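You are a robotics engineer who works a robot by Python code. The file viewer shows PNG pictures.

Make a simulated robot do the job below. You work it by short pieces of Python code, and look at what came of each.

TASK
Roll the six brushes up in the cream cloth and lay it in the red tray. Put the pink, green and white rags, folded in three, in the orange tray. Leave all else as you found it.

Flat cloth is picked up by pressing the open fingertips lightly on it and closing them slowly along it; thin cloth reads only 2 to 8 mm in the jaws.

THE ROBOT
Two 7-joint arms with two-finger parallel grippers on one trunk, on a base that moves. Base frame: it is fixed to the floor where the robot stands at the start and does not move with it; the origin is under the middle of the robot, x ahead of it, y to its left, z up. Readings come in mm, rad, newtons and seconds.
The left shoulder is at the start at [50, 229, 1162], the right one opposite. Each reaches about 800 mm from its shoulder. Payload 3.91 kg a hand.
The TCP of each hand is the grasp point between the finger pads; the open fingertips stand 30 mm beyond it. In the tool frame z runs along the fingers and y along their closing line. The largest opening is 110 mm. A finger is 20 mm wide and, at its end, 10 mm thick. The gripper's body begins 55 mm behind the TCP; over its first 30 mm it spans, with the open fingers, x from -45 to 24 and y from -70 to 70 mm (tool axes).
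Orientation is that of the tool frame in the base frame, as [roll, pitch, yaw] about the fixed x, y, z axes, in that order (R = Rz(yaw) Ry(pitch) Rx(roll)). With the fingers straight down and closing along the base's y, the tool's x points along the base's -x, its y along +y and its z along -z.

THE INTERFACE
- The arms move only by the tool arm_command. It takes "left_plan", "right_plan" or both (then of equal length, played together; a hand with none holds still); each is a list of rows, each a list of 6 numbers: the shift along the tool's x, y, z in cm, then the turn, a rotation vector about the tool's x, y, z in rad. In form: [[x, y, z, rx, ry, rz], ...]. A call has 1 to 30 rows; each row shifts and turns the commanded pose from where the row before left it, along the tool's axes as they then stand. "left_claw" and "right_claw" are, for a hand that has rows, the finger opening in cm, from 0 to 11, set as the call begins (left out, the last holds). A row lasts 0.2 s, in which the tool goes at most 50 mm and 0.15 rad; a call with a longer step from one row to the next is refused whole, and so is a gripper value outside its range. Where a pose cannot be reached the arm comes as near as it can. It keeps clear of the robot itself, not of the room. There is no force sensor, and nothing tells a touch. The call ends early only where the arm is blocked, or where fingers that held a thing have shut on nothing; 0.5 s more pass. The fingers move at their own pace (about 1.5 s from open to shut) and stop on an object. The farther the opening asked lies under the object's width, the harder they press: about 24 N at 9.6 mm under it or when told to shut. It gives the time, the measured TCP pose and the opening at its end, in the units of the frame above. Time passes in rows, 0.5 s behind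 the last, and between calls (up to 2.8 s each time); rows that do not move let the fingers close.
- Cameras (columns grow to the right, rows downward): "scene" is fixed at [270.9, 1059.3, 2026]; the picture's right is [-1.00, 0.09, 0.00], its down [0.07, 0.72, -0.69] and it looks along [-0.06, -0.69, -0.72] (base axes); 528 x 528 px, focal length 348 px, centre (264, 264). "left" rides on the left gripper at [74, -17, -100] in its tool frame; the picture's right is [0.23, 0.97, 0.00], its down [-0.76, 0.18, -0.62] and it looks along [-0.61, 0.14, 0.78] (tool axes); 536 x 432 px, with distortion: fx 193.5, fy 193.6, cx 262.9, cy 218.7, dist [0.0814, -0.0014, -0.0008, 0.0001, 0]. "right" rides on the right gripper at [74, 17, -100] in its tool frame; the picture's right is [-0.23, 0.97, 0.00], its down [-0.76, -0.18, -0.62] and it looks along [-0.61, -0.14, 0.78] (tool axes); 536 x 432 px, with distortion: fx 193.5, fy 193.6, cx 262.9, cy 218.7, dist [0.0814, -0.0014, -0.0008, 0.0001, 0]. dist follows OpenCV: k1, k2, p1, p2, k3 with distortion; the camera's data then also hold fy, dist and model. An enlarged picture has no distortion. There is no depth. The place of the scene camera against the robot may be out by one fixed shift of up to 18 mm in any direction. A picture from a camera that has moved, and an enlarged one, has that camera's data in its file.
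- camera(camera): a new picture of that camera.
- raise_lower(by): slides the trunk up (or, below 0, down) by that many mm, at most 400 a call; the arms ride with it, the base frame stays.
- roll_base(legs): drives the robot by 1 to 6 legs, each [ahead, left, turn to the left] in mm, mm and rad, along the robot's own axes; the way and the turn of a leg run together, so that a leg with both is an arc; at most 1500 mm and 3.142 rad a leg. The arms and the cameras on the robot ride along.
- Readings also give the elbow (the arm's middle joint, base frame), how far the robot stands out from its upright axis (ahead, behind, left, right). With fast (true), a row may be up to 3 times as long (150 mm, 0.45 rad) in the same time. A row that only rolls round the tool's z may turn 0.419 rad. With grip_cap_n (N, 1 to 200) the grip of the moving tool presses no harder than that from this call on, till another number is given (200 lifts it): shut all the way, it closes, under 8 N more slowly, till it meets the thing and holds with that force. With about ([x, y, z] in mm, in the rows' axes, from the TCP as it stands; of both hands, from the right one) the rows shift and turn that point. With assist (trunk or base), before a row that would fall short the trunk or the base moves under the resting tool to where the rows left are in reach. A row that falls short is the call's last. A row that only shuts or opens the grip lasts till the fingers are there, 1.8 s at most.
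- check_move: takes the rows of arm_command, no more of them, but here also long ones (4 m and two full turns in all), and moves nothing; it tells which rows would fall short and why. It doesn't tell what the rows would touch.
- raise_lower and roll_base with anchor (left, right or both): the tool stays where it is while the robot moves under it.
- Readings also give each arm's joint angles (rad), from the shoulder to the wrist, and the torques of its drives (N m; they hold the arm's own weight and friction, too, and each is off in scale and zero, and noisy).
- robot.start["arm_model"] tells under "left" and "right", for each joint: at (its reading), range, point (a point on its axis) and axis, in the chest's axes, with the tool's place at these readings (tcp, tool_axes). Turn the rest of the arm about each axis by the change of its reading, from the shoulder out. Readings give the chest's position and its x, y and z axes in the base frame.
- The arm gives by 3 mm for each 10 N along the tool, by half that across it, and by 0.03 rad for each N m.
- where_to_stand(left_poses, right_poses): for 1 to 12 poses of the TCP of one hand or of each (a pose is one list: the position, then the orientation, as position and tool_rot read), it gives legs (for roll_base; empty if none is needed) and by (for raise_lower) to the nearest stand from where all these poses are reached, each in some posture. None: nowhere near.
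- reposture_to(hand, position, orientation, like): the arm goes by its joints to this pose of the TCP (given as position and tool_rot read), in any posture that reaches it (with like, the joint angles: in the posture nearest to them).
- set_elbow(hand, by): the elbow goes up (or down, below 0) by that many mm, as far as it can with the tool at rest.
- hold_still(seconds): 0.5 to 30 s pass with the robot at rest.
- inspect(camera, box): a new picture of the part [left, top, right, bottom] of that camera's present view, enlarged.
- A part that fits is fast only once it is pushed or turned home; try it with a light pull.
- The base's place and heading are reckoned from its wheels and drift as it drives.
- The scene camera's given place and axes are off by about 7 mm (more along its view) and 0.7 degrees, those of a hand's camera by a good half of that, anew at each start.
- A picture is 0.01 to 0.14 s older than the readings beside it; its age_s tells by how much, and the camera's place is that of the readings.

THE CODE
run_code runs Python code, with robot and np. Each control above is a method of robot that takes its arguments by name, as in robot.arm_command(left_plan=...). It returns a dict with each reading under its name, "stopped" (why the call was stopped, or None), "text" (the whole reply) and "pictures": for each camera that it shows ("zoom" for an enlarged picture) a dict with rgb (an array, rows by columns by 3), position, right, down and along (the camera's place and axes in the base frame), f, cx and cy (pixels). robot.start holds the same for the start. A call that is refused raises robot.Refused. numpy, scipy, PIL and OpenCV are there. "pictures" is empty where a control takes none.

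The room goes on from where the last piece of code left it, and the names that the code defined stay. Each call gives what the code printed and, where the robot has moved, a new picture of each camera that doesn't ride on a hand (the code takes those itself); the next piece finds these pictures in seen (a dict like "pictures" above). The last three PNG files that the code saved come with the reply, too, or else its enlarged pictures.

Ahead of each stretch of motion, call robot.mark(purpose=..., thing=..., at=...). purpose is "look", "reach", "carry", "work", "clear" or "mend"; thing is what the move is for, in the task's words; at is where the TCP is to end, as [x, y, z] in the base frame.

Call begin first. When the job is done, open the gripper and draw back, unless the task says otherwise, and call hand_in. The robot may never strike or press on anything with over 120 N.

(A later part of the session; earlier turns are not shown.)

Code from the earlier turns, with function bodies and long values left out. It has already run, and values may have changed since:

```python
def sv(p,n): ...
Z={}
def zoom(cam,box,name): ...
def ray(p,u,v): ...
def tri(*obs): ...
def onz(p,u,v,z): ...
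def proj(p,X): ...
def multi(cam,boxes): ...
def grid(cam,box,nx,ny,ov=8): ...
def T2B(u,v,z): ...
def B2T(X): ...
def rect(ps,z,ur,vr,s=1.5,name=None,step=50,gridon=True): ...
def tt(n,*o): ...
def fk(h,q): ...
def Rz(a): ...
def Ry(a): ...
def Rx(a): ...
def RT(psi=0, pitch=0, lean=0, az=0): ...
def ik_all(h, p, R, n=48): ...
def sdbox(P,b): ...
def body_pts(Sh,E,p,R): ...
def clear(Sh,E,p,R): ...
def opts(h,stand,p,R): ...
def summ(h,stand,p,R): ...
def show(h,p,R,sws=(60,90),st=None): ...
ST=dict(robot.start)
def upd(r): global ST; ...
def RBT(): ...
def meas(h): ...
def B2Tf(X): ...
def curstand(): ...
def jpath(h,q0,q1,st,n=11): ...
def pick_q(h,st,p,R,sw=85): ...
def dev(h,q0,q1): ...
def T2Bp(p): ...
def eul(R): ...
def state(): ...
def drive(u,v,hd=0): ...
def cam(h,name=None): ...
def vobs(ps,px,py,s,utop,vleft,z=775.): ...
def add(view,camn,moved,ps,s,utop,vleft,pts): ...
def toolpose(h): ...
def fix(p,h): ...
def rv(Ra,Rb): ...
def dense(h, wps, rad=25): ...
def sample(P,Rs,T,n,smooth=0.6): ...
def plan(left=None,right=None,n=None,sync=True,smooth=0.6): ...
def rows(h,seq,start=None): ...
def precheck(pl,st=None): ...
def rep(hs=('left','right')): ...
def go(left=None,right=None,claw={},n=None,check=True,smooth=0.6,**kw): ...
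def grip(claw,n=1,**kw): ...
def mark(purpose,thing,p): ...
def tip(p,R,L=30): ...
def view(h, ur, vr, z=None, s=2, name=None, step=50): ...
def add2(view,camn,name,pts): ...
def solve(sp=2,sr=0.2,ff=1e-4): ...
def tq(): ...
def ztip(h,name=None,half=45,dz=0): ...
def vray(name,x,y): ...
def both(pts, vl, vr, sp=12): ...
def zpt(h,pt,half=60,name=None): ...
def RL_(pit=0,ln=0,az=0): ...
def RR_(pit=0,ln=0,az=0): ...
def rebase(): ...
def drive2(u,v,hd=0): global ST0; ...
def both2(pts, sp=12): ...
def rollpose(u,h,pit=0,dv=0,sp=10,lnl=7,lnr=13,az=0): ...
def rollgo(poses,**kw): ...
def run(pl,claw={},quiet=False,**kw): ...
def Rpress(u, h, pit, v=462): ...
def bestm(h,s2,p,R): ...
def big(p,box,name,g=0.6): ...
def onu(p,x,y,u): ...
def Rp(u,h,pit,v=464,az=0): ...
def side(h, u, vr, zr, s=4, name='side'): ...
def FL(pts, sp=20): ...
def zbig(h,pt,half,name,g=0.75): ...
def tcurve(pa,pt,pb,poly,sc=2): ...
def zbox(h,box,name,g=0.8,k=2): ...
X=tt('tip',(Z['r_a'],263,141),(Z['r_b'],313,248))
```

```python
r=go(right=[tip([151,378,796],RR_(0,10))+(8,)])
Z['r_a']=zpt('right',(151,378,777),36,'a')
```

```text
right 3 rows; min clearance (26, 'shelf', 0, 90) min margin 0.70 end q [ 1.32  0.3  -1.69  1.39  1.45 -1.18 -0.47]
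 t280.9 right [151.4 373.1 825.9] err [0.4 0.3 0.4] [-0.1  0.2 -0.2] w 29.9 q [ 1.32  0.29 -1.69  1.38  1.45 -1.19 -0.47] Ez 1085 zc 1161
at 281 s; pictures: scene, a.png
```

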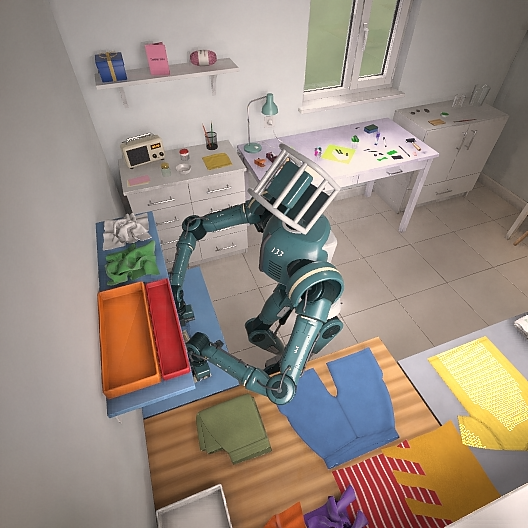

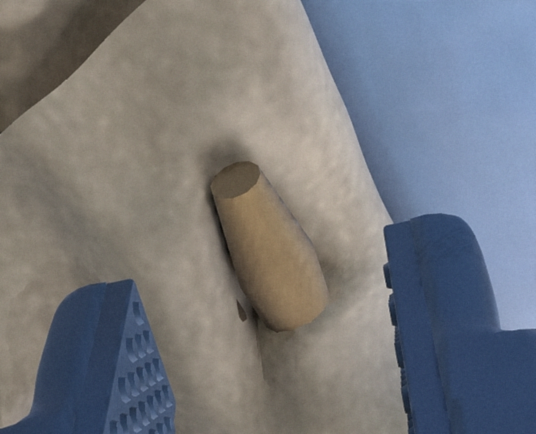

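```python
tt('tip',(Z['r_a'],235.5,180),(Z['r_b'],313,248))
tt('ring top',(Z['r_a'],288,331),(Z['r_b'],354,380))
```

```text
tip [520.6 261.8 783.6] T [152.5 366.1 783.6] [0.7, 0.7]
ring top [513.5 281.8 789.8] T [150.7 387.2 789.8] [0.6, 0.6]
at 281 s; pictures: none, as the robot has not moved
```

```python
R=RR_(0,8)
r=go(right=[tip([151.5,377,788],R)+(5,),tip([151.5,377,780.3],R)+(4,)],claw={'right':22})
if not r['stopped']:
    r=grip({'right':0},n=2);ztip('right','a')
if not r['stopped'] and ST['right_opening']>6 if 'right_opening' in ST else True: pass
print([k for k in ST if 'right' in k])
```

```text
right 4 rows; min clearance (33, 'shelf', 0, 90) min margin 0.67 end q [ 1.3   0.27 -1.71  1.34  1.42 -1.19 -0.47]
 t282.1 right [152.  373.  810.4] err [0.5 0.2 0.4] [-0.1 -0.3 -0.1] w 22.1 q [ 1.31  0.27 -1.71  1.35  1.42 -1.19 -0.47] Ez 1079 zc 1162
 t282.9 right [151.9 373.1 810.5] err [0.4 0.2 0.5] [ 0.1  0.2 -0.2] w 0.0 q [ 1.3   0.27 -1.71  1.34  1.43 -1.19 -0.48] Ez 1079 zc 1161
['right_position', 'right_tool_rot', 'right_gripper_width', 'right_joint angles', 'right_joint torques', 'right_elbow', "right joints allow a turn about the tool's z of"]
at 283 s; pictures: scene, a.png
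```

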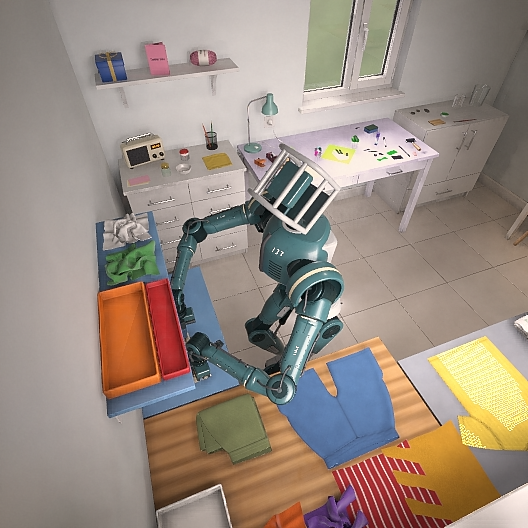

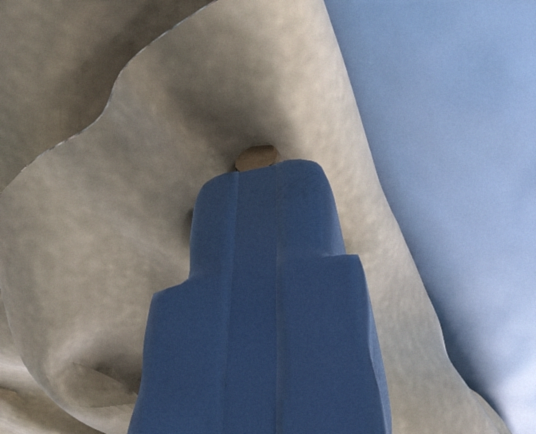

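```python
r=grip({'right':20},n=1);Z['r_a']=zpt('right',(151,378,777),36,'a')
print(proj(Z['r_a'],[T2B(152.5,366.1,783.6),T2B(152.5,366.1,778),T2B(152.5,366.1,772)]))
view('left',(90,260),(330,590),z=762,s=3.5,name='vl')
```

```text
t283.8 right [151.8 373.  810.6] err [0.3 0.2 0.6] [ 0.1  0.2 -0.2] w 20.1 q [ 1.31  0.27 -1.71  1.34  1.43 -1.19 -0.48] Ez 1079 zc 1161
[[237.77 177.82]
 [237.15 150.89]
 [236.53 123.59]]
at 284 s; pictures: scene, a.png, vl.png
```

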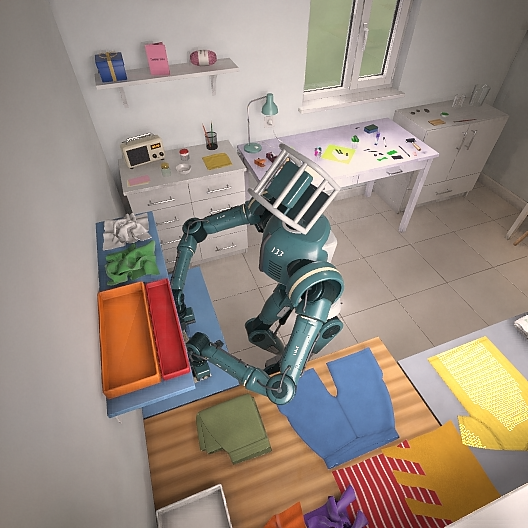

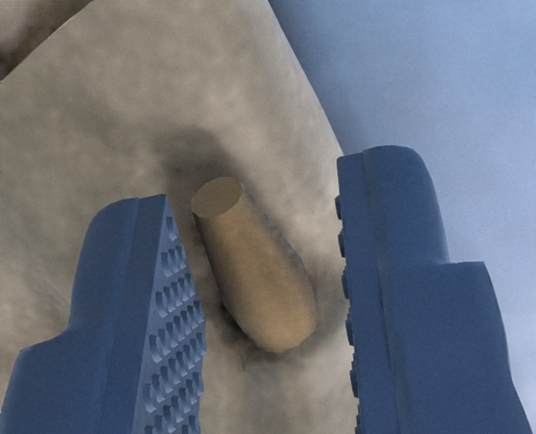

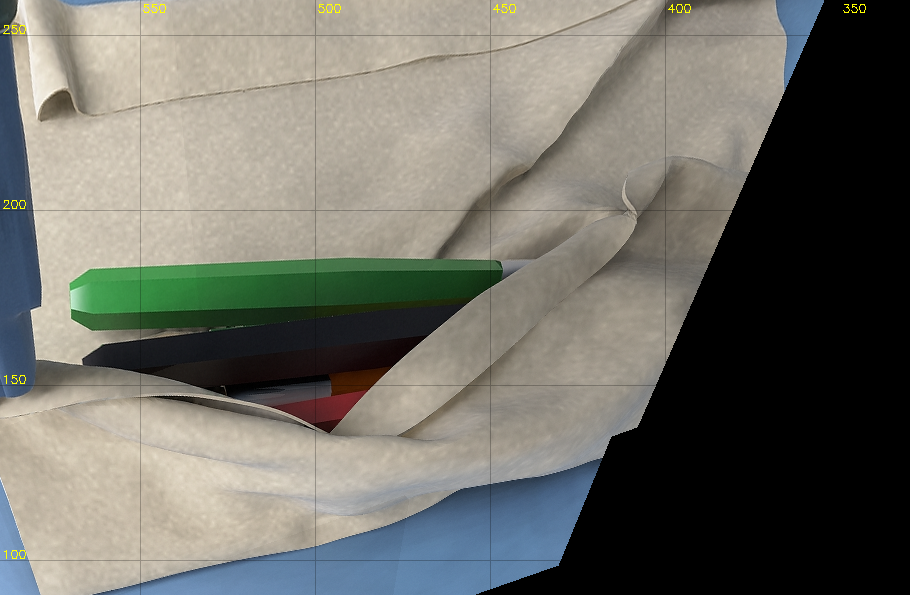

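```python
W=lambda h:ST[h+'_gripper_width']
r=go(right=[tip([153,380,773.5],R)+(3,)],claw={'right':17})
if not r['stopped']:
    ztip('right','b');r=grip({'right':0},n=2);ztip('right','a')
```

```text
right 3 rows; min clearance (42, 'shelf', 0, 90) min margin 0.65 end q [ 1.29  0.25 -1.71  1.32  1.42 -1.18 -0.48]
 t285.1 right [153.7 375.5 805.3] err [ 0.7 -0.3  2.1] [ 0.2  0.1 -0.1] w 16.7 q [ 1.29  0.25 -1.71  1.32  1.43 -1.18 -0.48] Ez 1075 zc 1162
 t286.4 right [153.  375.6 803.6] err [ 0.  -0.3  0.4] [ 0.1  0.1 -0.1] w 10.2 q [ 1.29  0.25 -1.71  1.32  1.42 -1.18 -0.48] Ez 1075 zc 1161
at 286 s; pictures: scene, b.png, a.png
```

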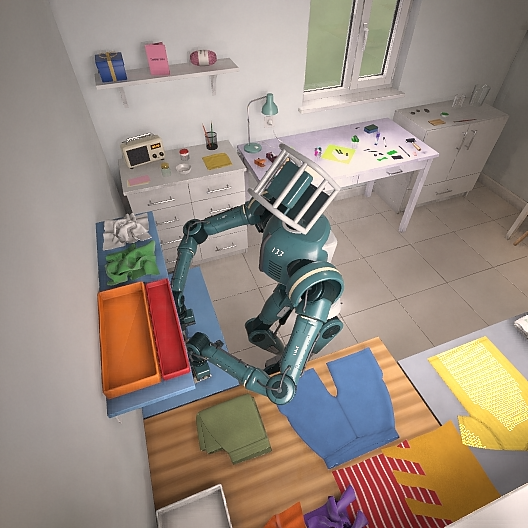

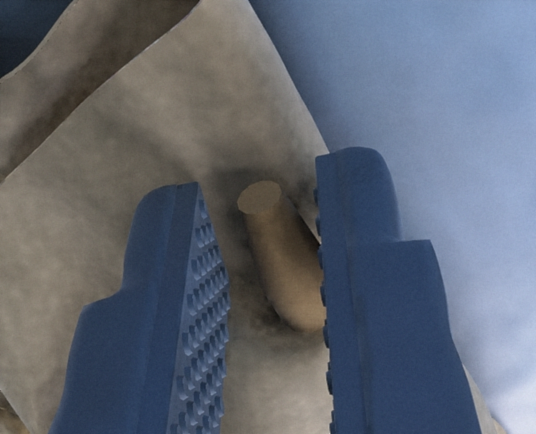

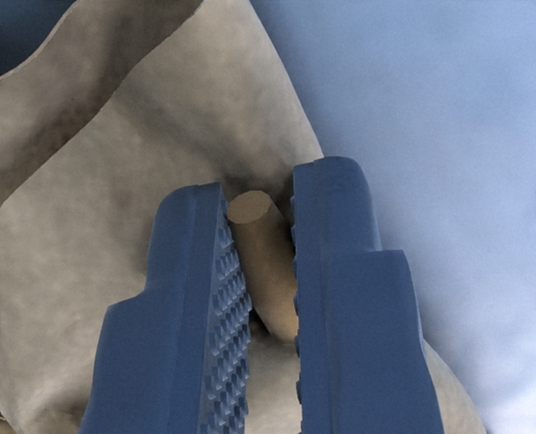

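```python
r=go(left=[tip([120,596,793],RT(0,6,0,6))+(5,),tip([112,598,793],RT(0,6,0,6))+(5,)],right=[tip([153,368,779],R)+(5,),tip([153,325,781],R)+(8,)])
cam('right','r');cam('left','l');view('scene',(20,180),(250,620),z=770,s=3,name='vs');tq()
```

```text
left 9 rows; min clearance (43, 'shelf', 0, 65) min margin 0.40 end q [ 0.74  0.76 -0.98  1.84  0.92 -1.61  0.98]
right 9 rows; min clearance (41, 'shelf', 3, 90) min margin 0.66 end q [ 1.29  0.41 -1.68  1.43  1.41 -1.2  -0.54]
 t288.7 left [109.5 594.8 823.6] err [ 0.6 -2.9  0.8] [-0.6  0.  -0. ] w 1.7 q [ 0.78  0.77 -1.04  1.84  0.95 -1.57  1.01] Ez 1003 zc 1162
 t288.7 right [151.7 323.9 811.2] err [-1.3  3.1  0.5] [ 0.7  0.2 -0.1] w 10.5 q [ 1.31  0.41 -1.72  1.43  1.44 -1.17 -0.53] Ez 1084 zc 1162
  tq {'left': [9.35, 7.99, 5.81, 1.32, -0.88, -1.45, -0.03], 'right': [18.86, 3.29, 3.11, -0.8, -0.7, -1.15, 0.07]}
at 290 s; pictures: scene, r.png, l.png, vs.png
```

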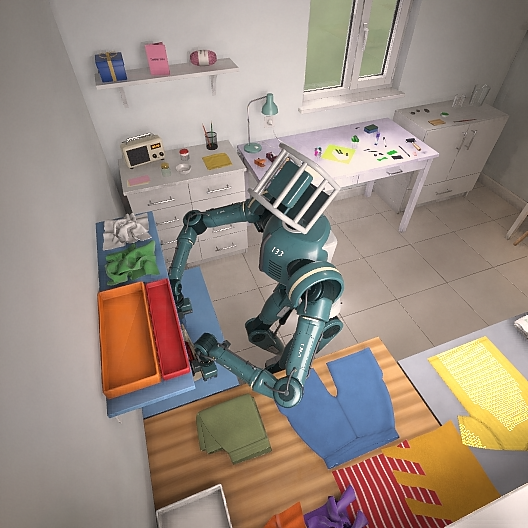

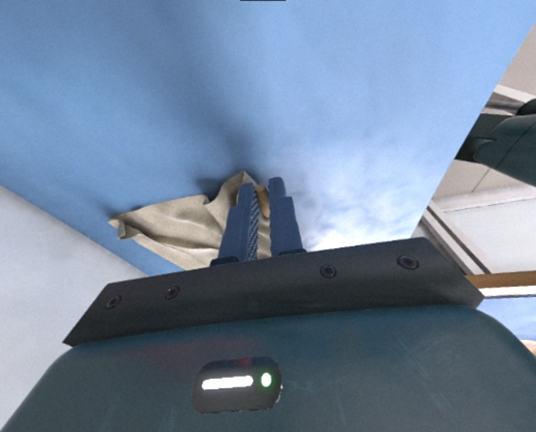

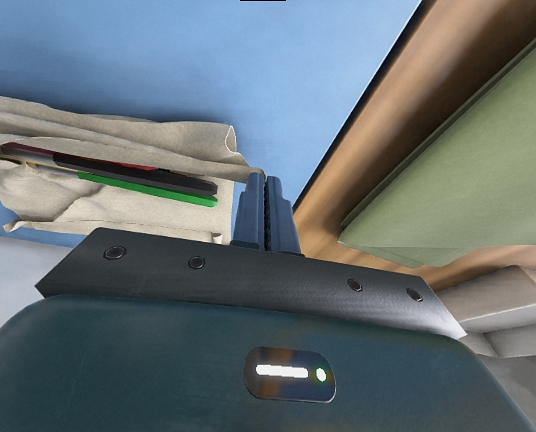

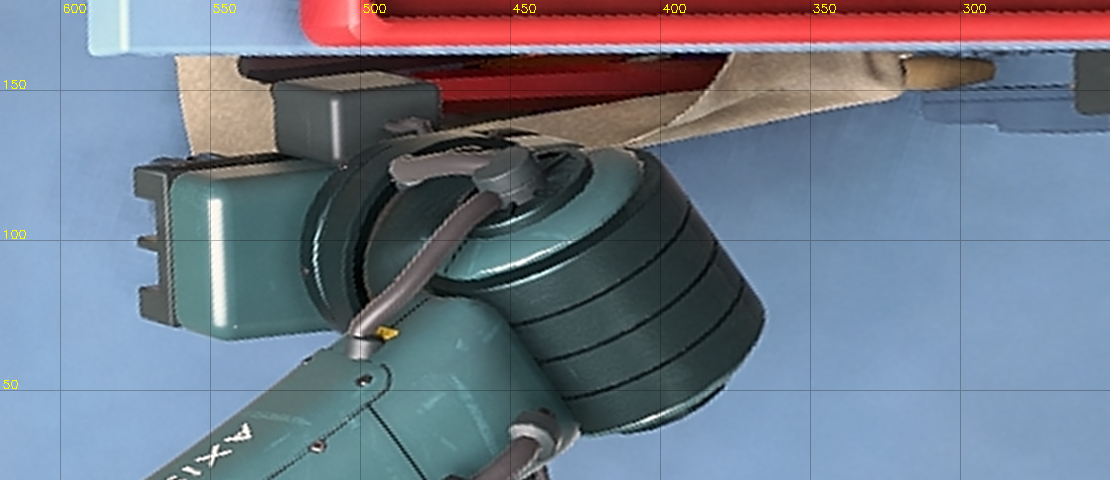

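```python
r=go(left=[tip([100,590,793],RT(0,6,0,6))+(8,),tip([45,572,780],RT(0,8,0,8))+(12,),tip([28,570,764],RT(0,6,0,8))+(8,)],right=[tip([150,352,783],R)+(8,),tip([138,366,790],R)+(8,),tip([130,368,790],R)+(8,)])
cam('right','r');view('left',(20,320),(300,620),z=760,s=3,name='vl');view('scene',(0,180),(280,620),z=760,s=3,name='vs');tq()
```

```text
left 12 rows; min clearance (54, 'shelf', 0, 70) min margin 0.43 end q [ 0.68  0.83 -1.18  2.08  0.83 -1.54  1.28]
right 12 rows; min clearance (38, 'shelf', 7, 90) min margin 0.73 end q [ 1.31  0.33 -1.71  1.48  1.4  -1.2  -0.4 ]
 t295.4 left [ 24.6 570.5 794. ] err [-0.3  1.   0.2] [-0.1 -0.  -0.2] w 1.7 q [ 0.61  0.81 -1.1   2.08  0.8  -1.58  1.24] Ez 983 zc 1162
 t295.4 right [130.  363.6 819.5] err [ 0.  -0.2 -0.2] [ 0.1  0.1 -0.2] w 10.5 q [ 1.31  0.33 -1.71  1.48  1.4  -1.2  -0.4 ] Ez 1084 zc 1162
  tq {'left': [7.8, 4.12, 4.86, 3.61, -0.07, -0.14, -0.02], 'right': [17.3, -0.76, 4.49, 1.56, 0.0, 0.08, 0.0]}
at 295 s; pictures: scene, r.png, vl.png, vs.png
```

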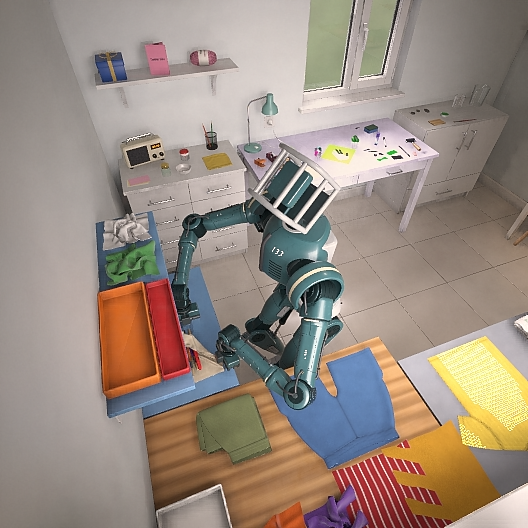

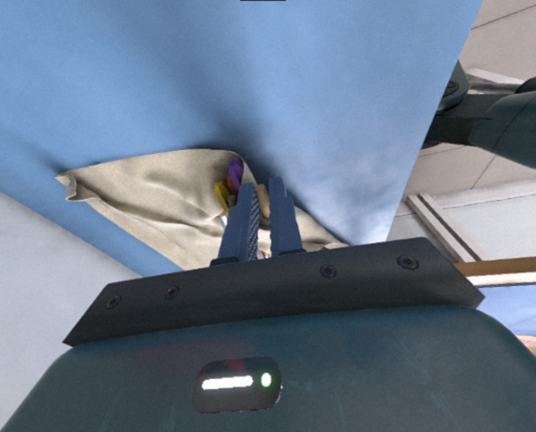

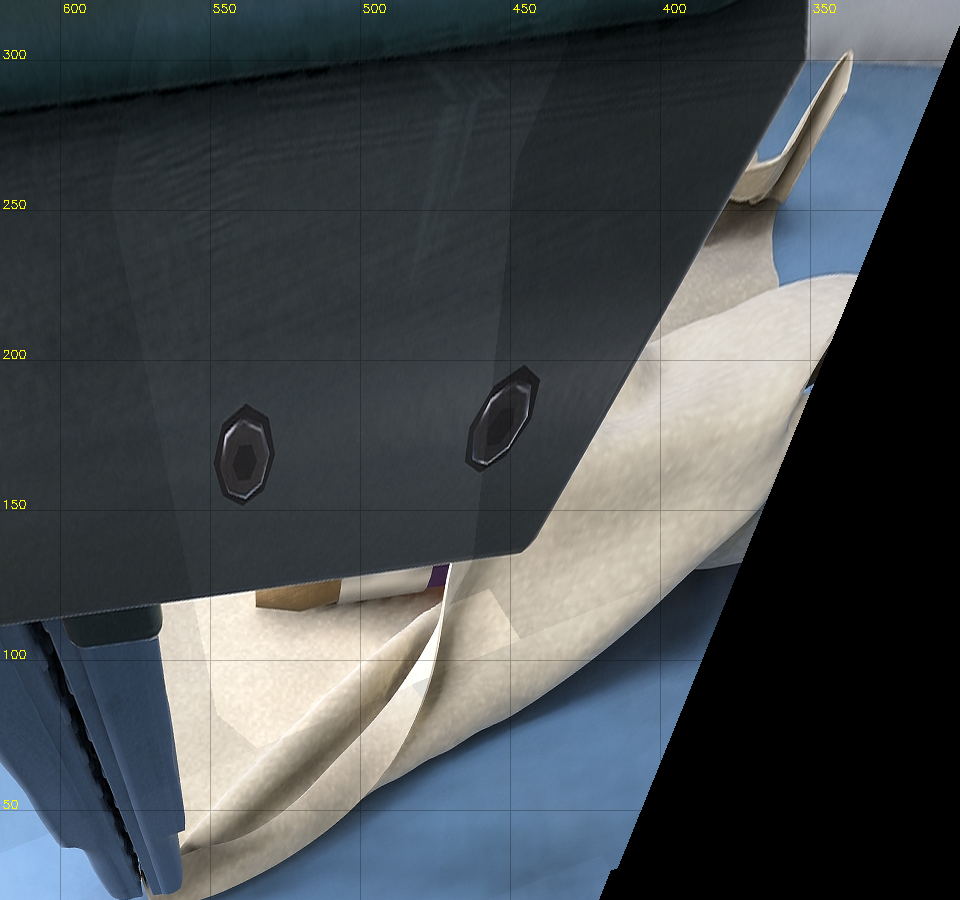

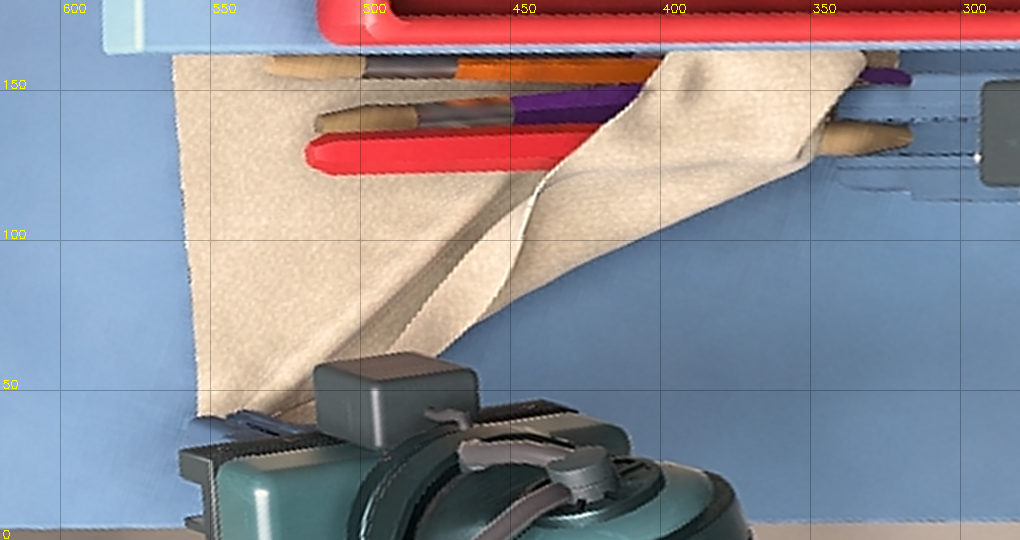

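```python
r=go(left=[tip([27,571,755.5],RT(0,3,0,8))+(5,)],quiet=True)
grip({'left':14},n=1,quiet=True)
mark('mend','red brush',[128,512,845])
r=go(left=[tip([28,571,785],RT(0,4,0,8))+(15,)],quiet=True)
r=go(left=[tip([70,555,815],RT(-40,5,-4))+(30,),tip([122,525,816],RL_(0,14))+(30,)],claw={'left':36})
cam('left','l');view('left',(60,260),(330,590),z=762,s=3.5,name='vl');Z['l_a']=fix(Z['l'],'left')
```

```text
left 2 rows; min clearance (75, 'wood', 1, 65) min margin 0.41 end q [ 0.59  0.79 -1.06  2.03  0.83 -1.6   1.2 ]
left 2 rows; min clearance (89, 'wood', 0, 65) min margin 0.35 end q [ 0.63  0.8  -1.04  2.1   0.87 -1.66  1.23]
left 13 rows; min clearance (23, 'shelf', 12, 65) min margin 0.36 end q [ 0.86  0.68 -1.04  1.72  1.21 -1.49 -0.69]
 t301.0 left [122.4 532.7 845.5] err [0.4 0.4 0.4] [0.  0.2 0. ] w 35.7 q [ 0.96  0.71 -1.17  1.72  1.28 -1.42 -0.67] Ez 1027 zc 1162
at 301 s; pictures: scene, l.png, vl.png
```

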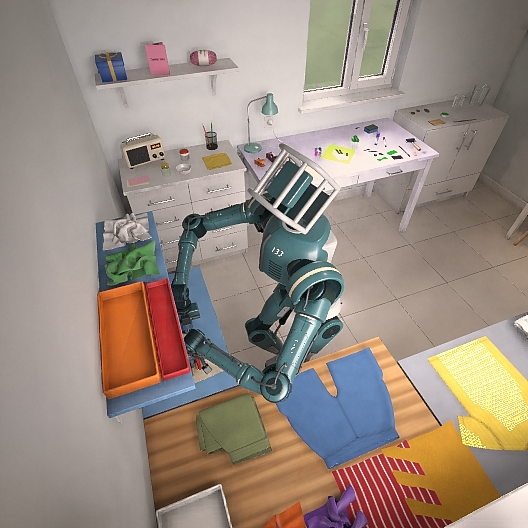

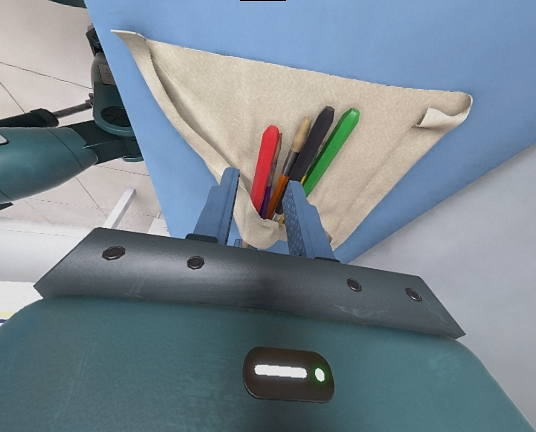

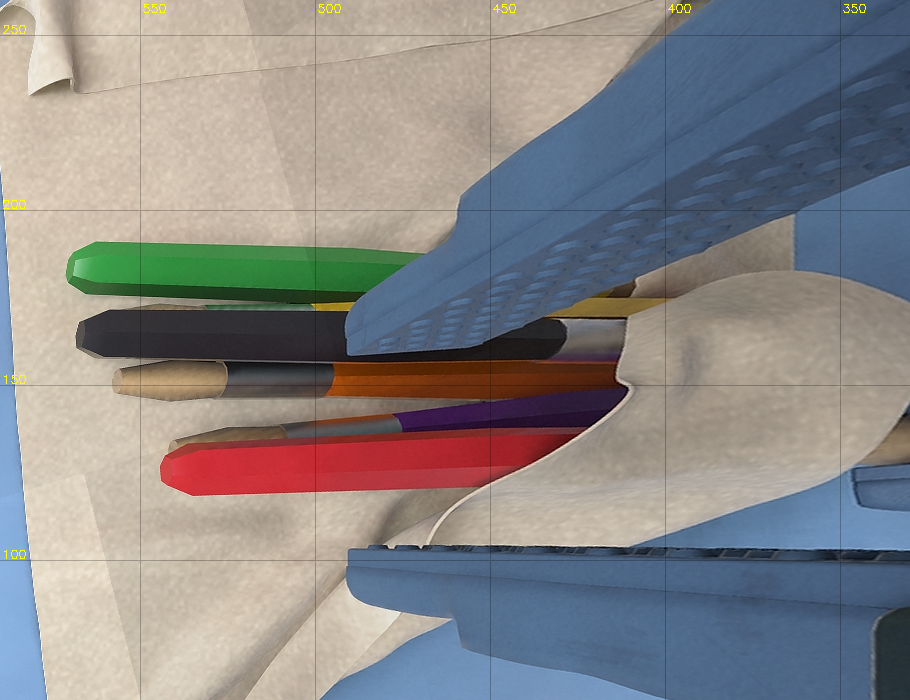

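```python
RL10=RL_(0,10,1)
r=go(left=[tip([124.5,517,800],RL10)+(12,),tip([124.5,516,771.5],RL10)+(10,)],claw={'left':30})
if not r['stopped']:
    ztip('left','b');r=grip({'left':0},n=2,grip_cap_n=200)
    if W('left')>10:
        grip({'right':26},n=1,quiet=True)
        r=go(right=[tip([134,345,795],RR_(0,12))+(10,),tip([150,325,812],RR_(0,14))+(14,)],claw={'right':30})
        cam('right','r');zbig('right',(150,375,785),55,'a',0.9)
```

```text
left 5 rows; min clearance (30, 'shelf', 0, 70) min margin 0.56 end q [ 0.91  0.63 -1.21  1.64  1.15 -1.4  -0.64]
 t302.6 left [124.2 521.8 801.1] err [-0.2  0.6  0.1] [ 0.1  0.1 -0.1] w 29.6 q [ 0.93  0.63 -1.23  1.64  1.16 -1.39 -0.64] Ez 1010 zc 1162
 t303.5 left [124.3 521.9 801. ] err [-0.1  0.7 -0. ] [0.1 0.1 0.1] w 13.3 q [ 0.93  0.63 -1.23  1.64  1.16 -1.39 -0.63] Ez 1010 zc 1162
right 5 rows; min clearance (22, 'shelf', 4, 90) min margin 0.77 end q [ 1.33  0.5  -1.66  1.52  1.49 -1.15 -0.56]
 t305.6 right [150.  317.6 841.3] err [ 0.  -0.1  0.2] [-0.  -0.1 -0. ] w 30.3 q [ 1.32  0.5  -1.64  1.52  1.48 -1.16 -0.56] Ez 1089 zc 1162
at 306 s; pictures: scene, b.png, r.png, a.png
```

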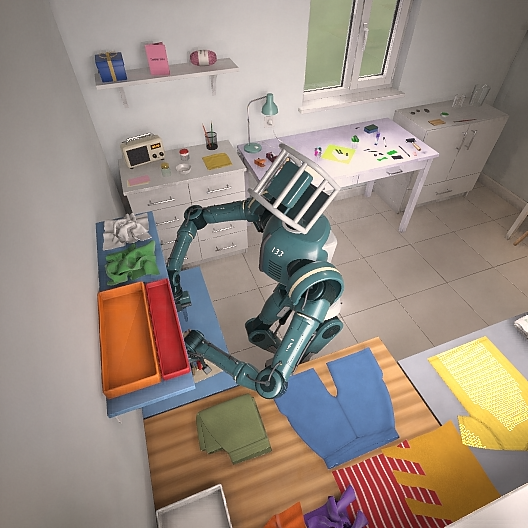

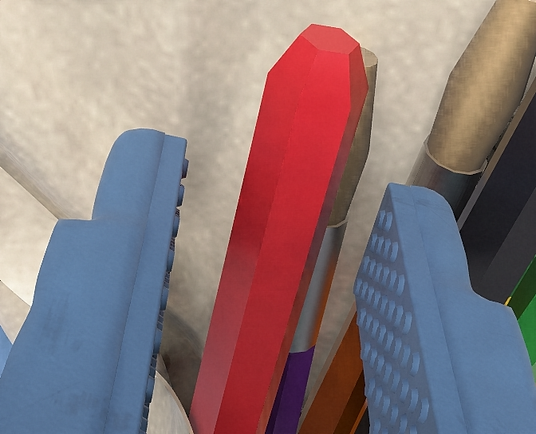

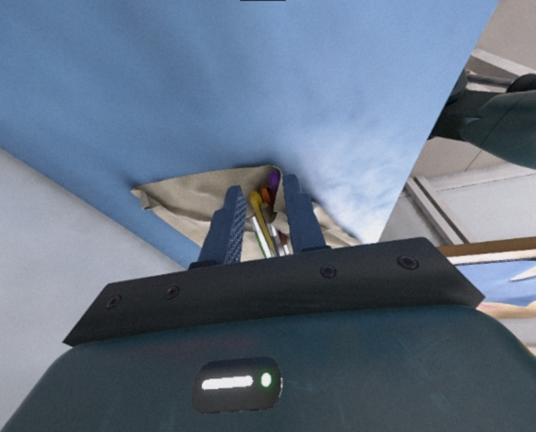

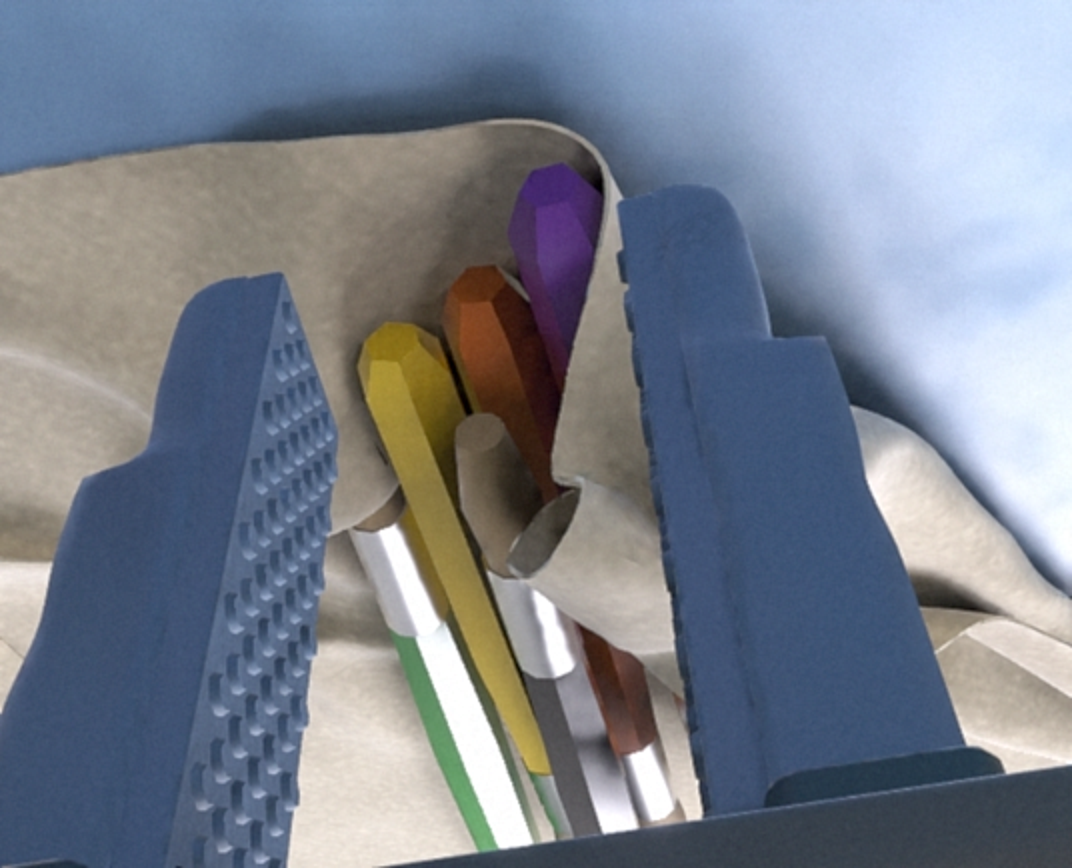

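```python
for z in (775,785,795,805): print(z,[B2T(onz(Z['a'],x/2,y/2,z)) for x,y in ((578,485),(512,572),(553,475))])
for nm,(x,y,z) in dict(purple=(555,180,772),orange=(478,280,770),yellow=(395,335,772),black=(482,432,778),greenring=(380,520,766),edge=(330,135,761)).items(): print(nm,B2T(onz(Z['a'],x/2,y/2,z)))
zbig('left',(150,385,785),30,'b',0.9);view('scene',(80,180),(280,480),z=785,s=5,name='vs')
```

```text
775 [array([148. , 398.9, 775. ]), array([161.8, 417.5, 775. ]), array([151.3, 395.7, 775. ])]
785 [array([147. , 386.8, 785. ]), array([159.8, 404.1, 785. ]), array([149.9, 383.7, 785. ])]
795 [array([145.8, 374.7, 795. ]), array([157.7, 390.7, 795. ]), array([148.6, 371.8, 795. ])]
805 [array([144.7, 362.5, 805. ]), array([155.7, 377.2, 805. ]), array([147.3, 359.9, 805. ])]
purple [141.5 344.2 772. ]
orange [154.4 359.5 770. ]
yellow [167.  364.4 772. ]
black [158.8 380.2 778. ]
greenring [181.4 409.8 766. ]
edge [168.5 338.8 761. ]
at 306 s; pictures: b.png, vs.png
```

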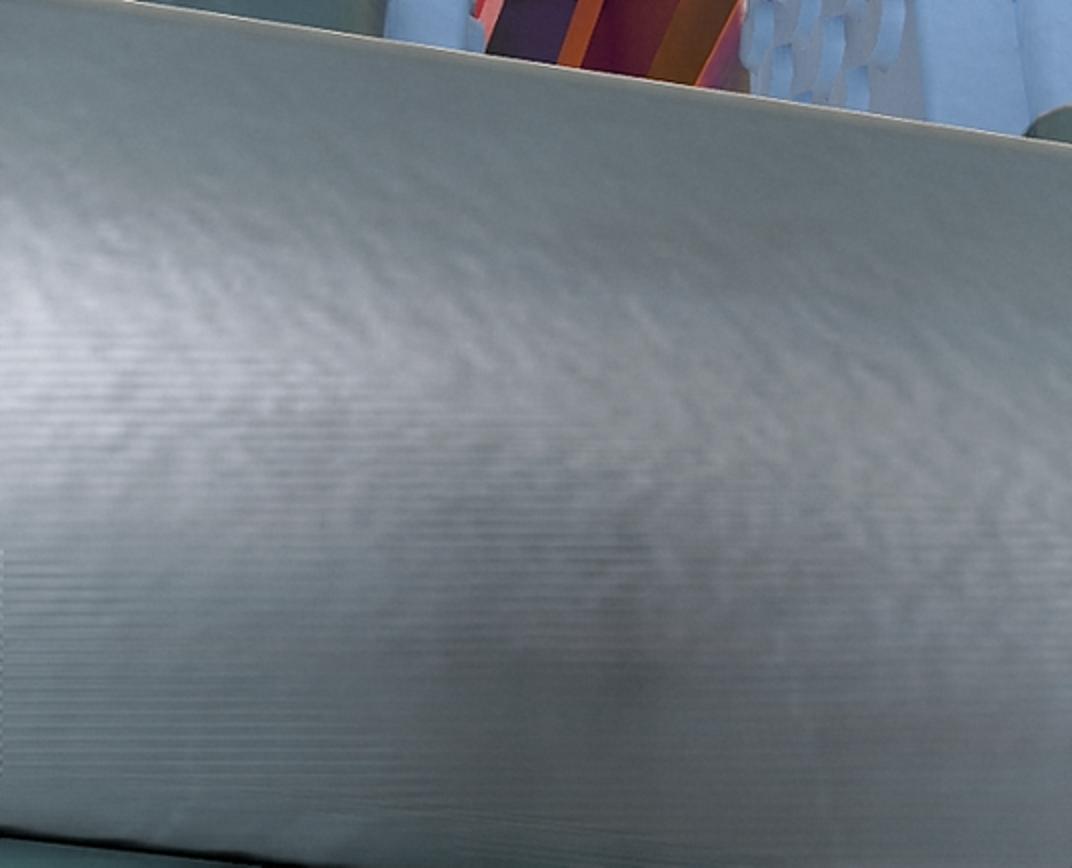

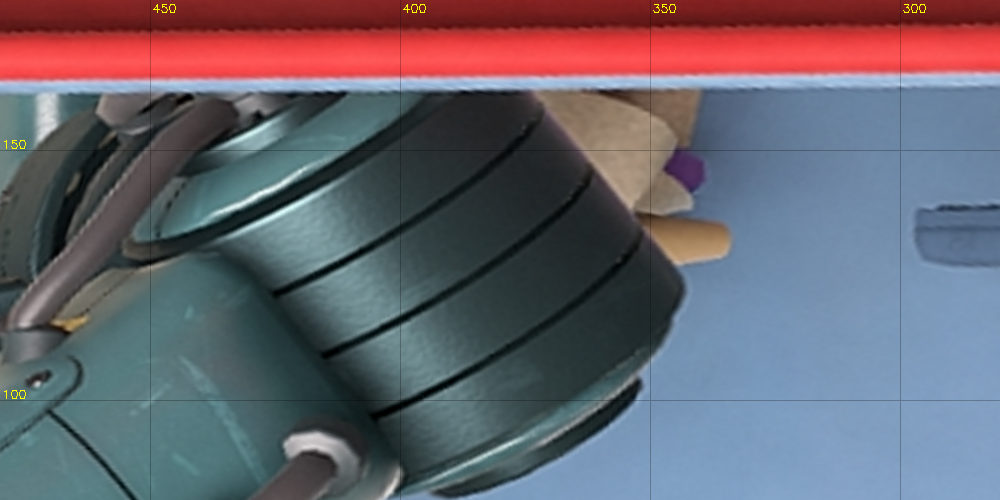

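```python
Z['a0']=Z['a']
r=go(right=[tip([164,356,814],RR_(0,14))+(10,)],claw={'right':26})
zbig('right',(150,382,792),42,'a',0.9)
```

```text
right 4 rows; min clearance (15, 'shelf', 3, 90) min margin 0.79 end q [ 1.34  0.39 -1.66  1.41  1.52 -1.15 -0.56]
 t306.8 right [164.  349.8 843. ] err [ 0.   1.1 -0.1] [-0.1 -0.   0. ] w 26.5 q [ 1.33  0.38 -1.64  1.41  1.5  -1.17 -0.56] Ez 1090 zc 1162
at 307 s; pictures: scene, a.png
```

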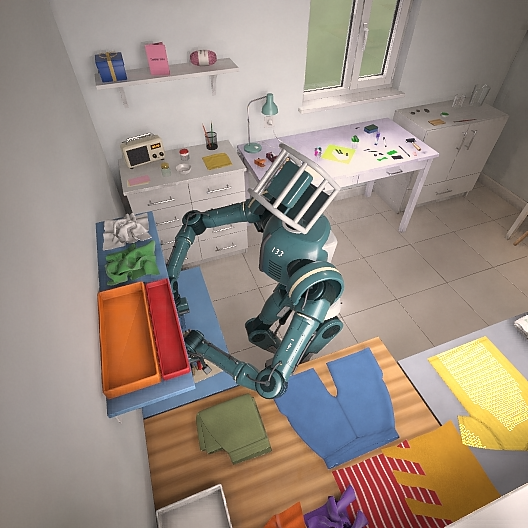

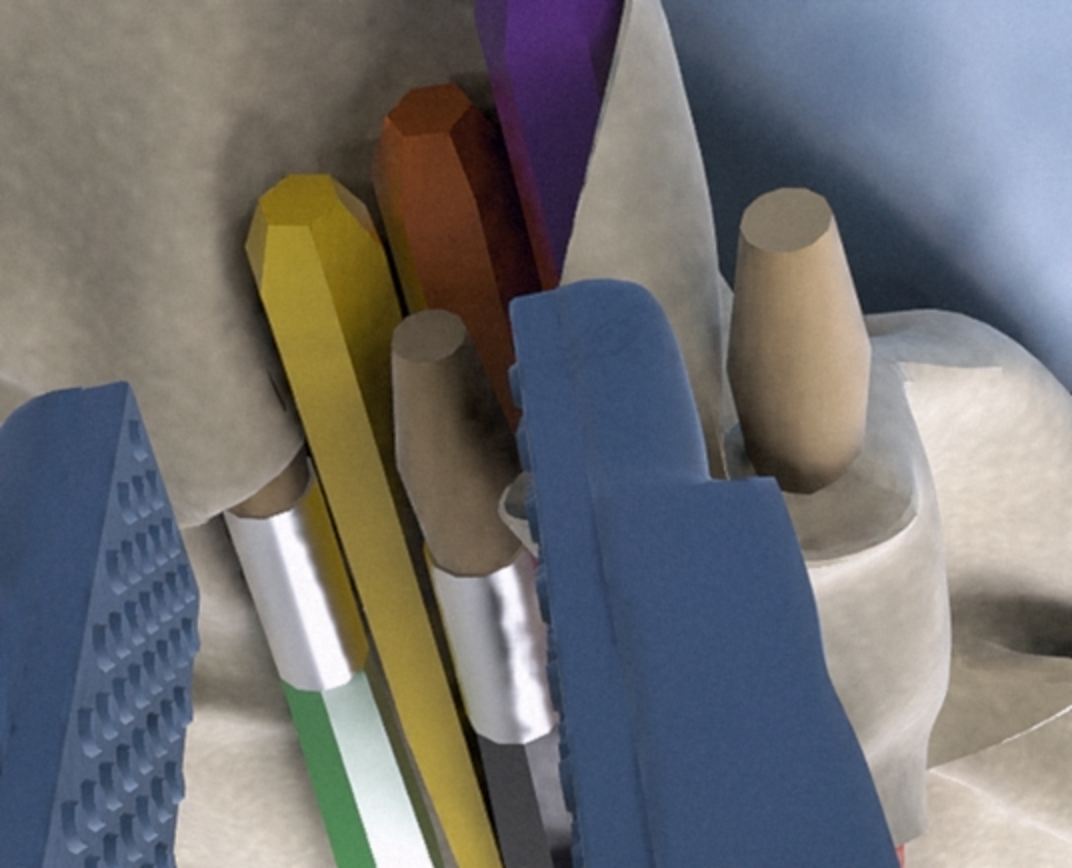

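```python
for nm,a,b in (('curl',(503,510),(511,562)),('black tip',(430,337),(481,431)),('yellow end',(300,200),(393,338)),('orange end',(430,110),(478,280)),('green ferrule',(268,516),(378,530)),('black ferrule',(480,575),(515,578))):
    tt(nm,(Z['a'],a[0]/2,a[1]/2),(Z['a0'],b[0]/2,b[1]/2))
print([B2T(onz(Z['a'],787/2,219/2,z)) for z in (790,796,802)])
```

```text
curl [520.3 273.5 803.7] T [155.2 377.5 803.7] [0.7, 0.7]
black tip [523.3 278.5 776.4] T [159.3 381.6 776.4] [0.2, 0.2]
yellow end [535.4 271.2 765.2] T [169.2 371.4 765.2] [0.2, 0.2]
orange end [523.3 263.8 761.5] T [155.6 367.3 761.5] [0.0, 0.0]
green ferrule [538.2 310.5 768.6] T [181.9 408.7 768.6] [0.3, 0.3]
black ferrule [517.2 304.  783.5] T [159.9 407.8 783.5] [0.1, 0.1]
[array([127.6, 364.9, 790. ]), array([128.4, 359.9, 796. ]), array([129.2, 354.8, 802. ])]
at 307 s; pictures: none, as the robot has not moved
```

```python
poly=[(596,160),(606,190),(600,240),(585,305),(568,370),(556,430),(553,475)]
for pt in ((627,5),(612,85),(595,150),(578,220),(562,285)): print(pt,tcurve(Z['a'],pt,Z['a0'],poly))
```

```text
(627, 5) (0.0, array([137.3, 351.7, 775.4]), array([600.31, 237.44]))
(612, 85) (0.0, array([140.2, 345.4, 794.3]), array([582.82, 313.33]))
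(595, 150) (0.0, array([142.3, 348.3, 797.7]), array([571.92, 355.  ]))
(578, 220) (0.0, array([144.4, 354.6, 797.5]), array([563.38, 393.08]))
(562, 285) (0.0, array([146.4, 365.1, 792.1]), array([557.85, 420.77]))
at 307 s; pictures: none, as the robot has not moved
```

```python
R=RR_(0,14)
r=go(right=[tip([143,343,812],R)+(10,),tip([140,351,781],R)+(7,)],claw={'right':24})
if not r['stopped']:
    ztip('right','b');r=grip({'right':0},n=2);ztip('right','a')
```

```text
right 8 rows; min clearance (18, 'shelf', 0, 90) min margin 0.81 end q [ 1.28  0.42 -1.69  1.48  1.44 -1.1  -0.51]
 t308.7 right [139.9 344.1 809.8] err [-0.1  0.3 -0.3] [-0.1 -0.   0. ] w 23.5 q [ 1.26  0.42 -1.67  1.48  1.43 -1.11 -0.51] Ez 1072 zc 1162
 t309.8 right [139.7 344.2 809.7] err [-0.3  0.5 -0.4] [-0.1 -0.   0. ] w 0.0 q [ 1.26  0.42 -1.67  1.48  1.43 -1.11 -0.51] Ez 1072 zc 1162
at 310 s; pictures: scene, b.png, a.png
```

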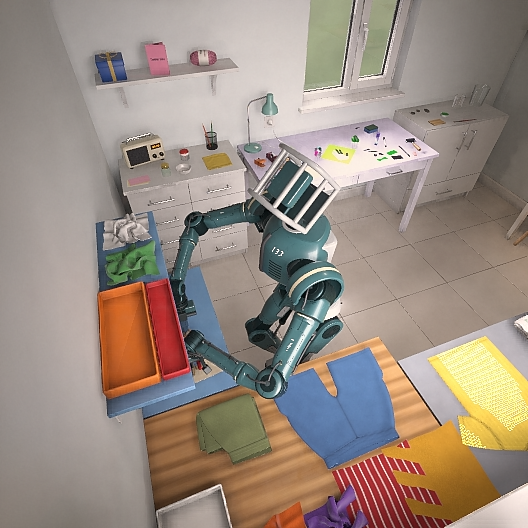

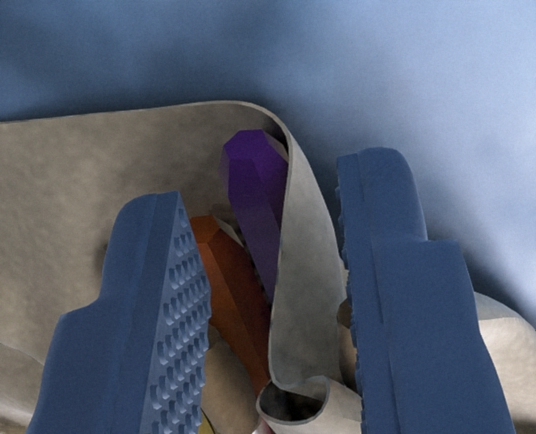

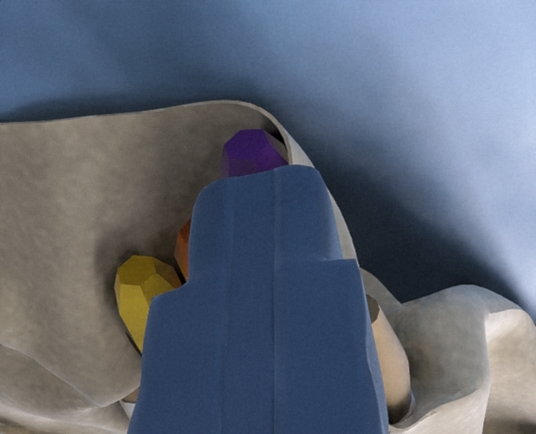

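```python
tt('top',(Z['b'],271,382),(Z['a0'],553/2,475/2))
tt('curl',(Z['b'],258,402),(Z['a0'],511/2,562/2))
tt('purple',(Z['b'],246,145),(Z['a0'],552/2,182/2))
for pt in ((280,122),(289,170),(283,220),(277,270),(272,330)): print(pt,tcurve(Z['b'],(pt[0]*2,pt[1]*2),Z['a0'],[(560,128),(585,142)]+poly))
print(B2T(Z['b']['position']),B2T(Z['a0']['position']))
```

```text
top [512.5 276.8 787.7] T [148.5 382.7 787.7] [1.8, 1.8]
curl [506.1 415.4 696.4] T [177.4 518.3 696.4] [0.4, 0.4]
purple [515.7 238.6 770.4] T [141.9 344.9 770.4] [0.7, 0.7]
(280, 122) (0.0, array([138.2, 360.6, 745. ]), array([582.44, 140.56]))
(289, 170) (0.0, array([136.3, 353.1, 767.8]), array([604.31, 204.1 ]))
(283, 220) (0.0, array([139.5, 362.6, 769.5]), array([592.69, 271.67]))
(277, 270) (0.0, array([144.8, 384. , 760.9]), array([574.54, 345.  ]))
(272, 330) (0.0, array([152.2, 414.9, 750.3]), array([555.69, 434.62]))
[122.  248.3 889.6] [132.  221.7 920.9]
at 310 s; pictures: none, as the robot has not moved
```

```python
R=RR_(0,2)
r=go(right=[tip([160,347,784],RR_(0,8))+(10,),tip([168,351,772],R)+(8,),tip([168,351,756],R)+(5,)])
if not r['stopped']:
    r=go(left=[tip([122,550,775],RL10)+(7,),tip([120,578,776],RL10)+(6,)])
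    cam('right','r');cam('left','l');view('scene',(20,180),(280,620),z=765,s=3,name='vs');tq()
```

```text
right 8 rows; min clearance (37, 'shelf', 2, 90) min margin 0.63 end q [ 1.26  0.23 -1.71  1.22  1.37 -1.25 -0.54]
 t311.7 right [168.2 350.8 789.2] err [0.2 0.8 3.2] [ 0.1 -0.3  0. ] w 0.0 q [ 1.29  0.23 -1.75  1.23  1.41 -1.22 -0.53] Ez 1075 zc 1162
left 10 rows; min clearance (60, 'shelf', 9, 70) min margin 0.58 end q [ 0.82  0.76 -1.08  1.68  1.17 -1.43 -0.77]
 t314.5 left [119.9 583.4 806.3] err [-0.   0.2  0.8] [ 0.   0.1 -0. ] w 12.9 q [ 0.91  0.79 -1.21  1.68  1.23 -1.36 -0.74] Ez 1027 zc 1163
  tq {'left': [11.06, 3.81, 6.35, 2.73, 0.12, -0.16, -0.04], 'right': [14.5, -0.12, 2.19, 0.78, -0.21, 0.06, 0.06]}
at 315 s; pictures: scene, r.png, l.png, vs.png
```

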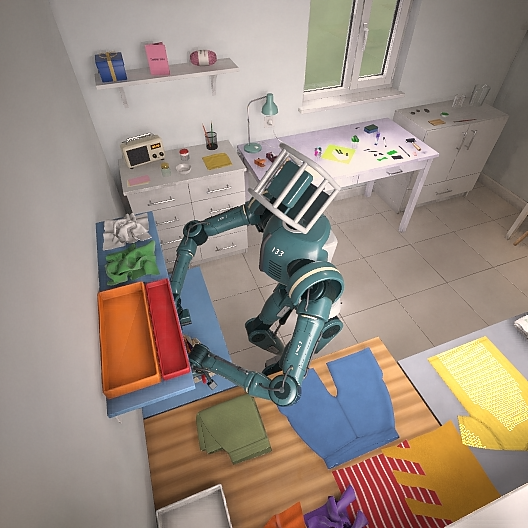

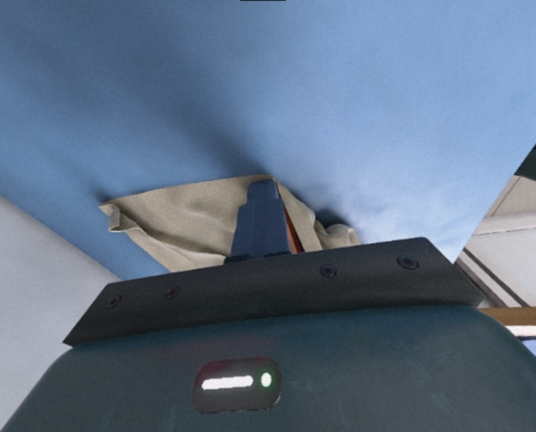

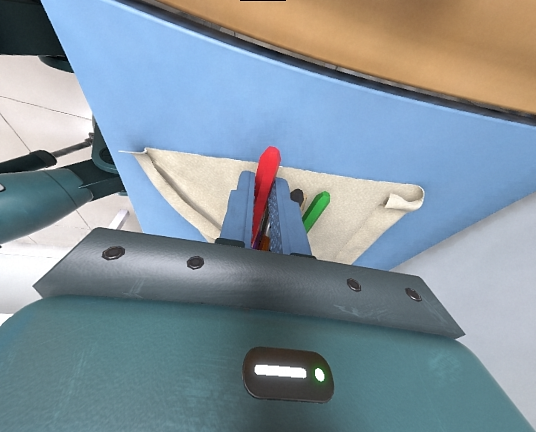

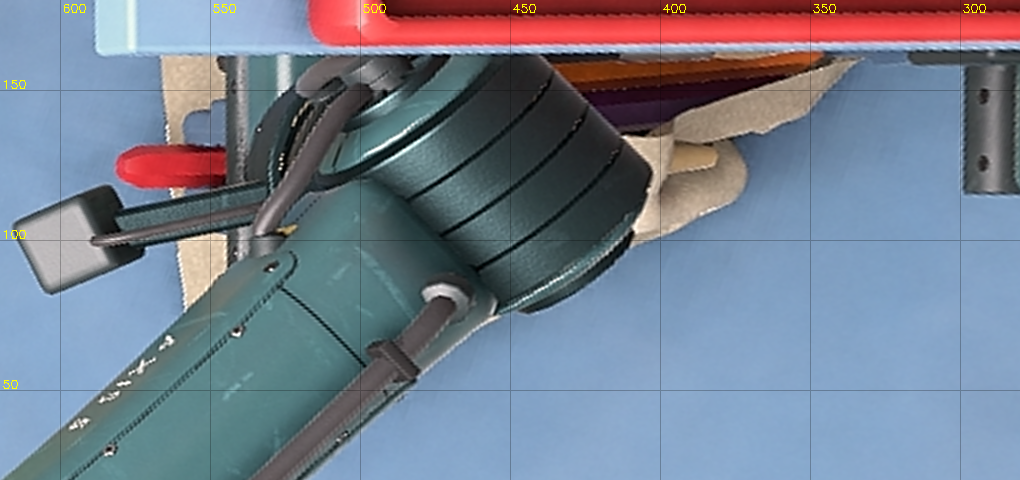

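```python
r=go(left=[tip([118,606,779],RL10)+(5,)])
cam('right','r');view('scene',(20,180),(280,620),z=765,s=3,name='vs');tq();rep()
```

```text
left 6 rows; min clearance (57, 'shelf', 5, 75) min margin 0.63 end q [ 0.85  0.85 -1.12  1.69  1.23 -1.38 -0.81]
 t316.2 left [117.3 611.7 809. ] err [-0.7  0.5  0.5] [ 0.   0.1 -0. ] w 12.9 q [ 0.9   0.86 -1.19  1.69  1.26 -1.35 -0.8 ] Ez 1034 zc 1163
  tq {'left': [10.19, 3.85, 6.47, 2.35, 0.18, 0.01, -0.07], 'right': [14.6, -0.2, 2.2, 0.81, -0.19, 0.08, 0.06]}
 t316.2 left [117.3 611.7 809. ] err [-0.7  0.5  0.5] [ 0.   0.1 -0. ] w 12.9 q [ 0.9   0.86 -1.19  1.69  1.26 -1.35 -0.8 ] Ez 1034 zc 1163
 t316.2 right [168.3 351.3 789.2] err [0.3 1.4 3.2] [ 0.1 -0.3  0.1] w 0.0 q [ 1.29  0.22 -1.75  1.22  1.41 -1.22 -0.53] Ez 1075 zc 1163
at 317 s; pictures: scene, r.png, vs.png
```

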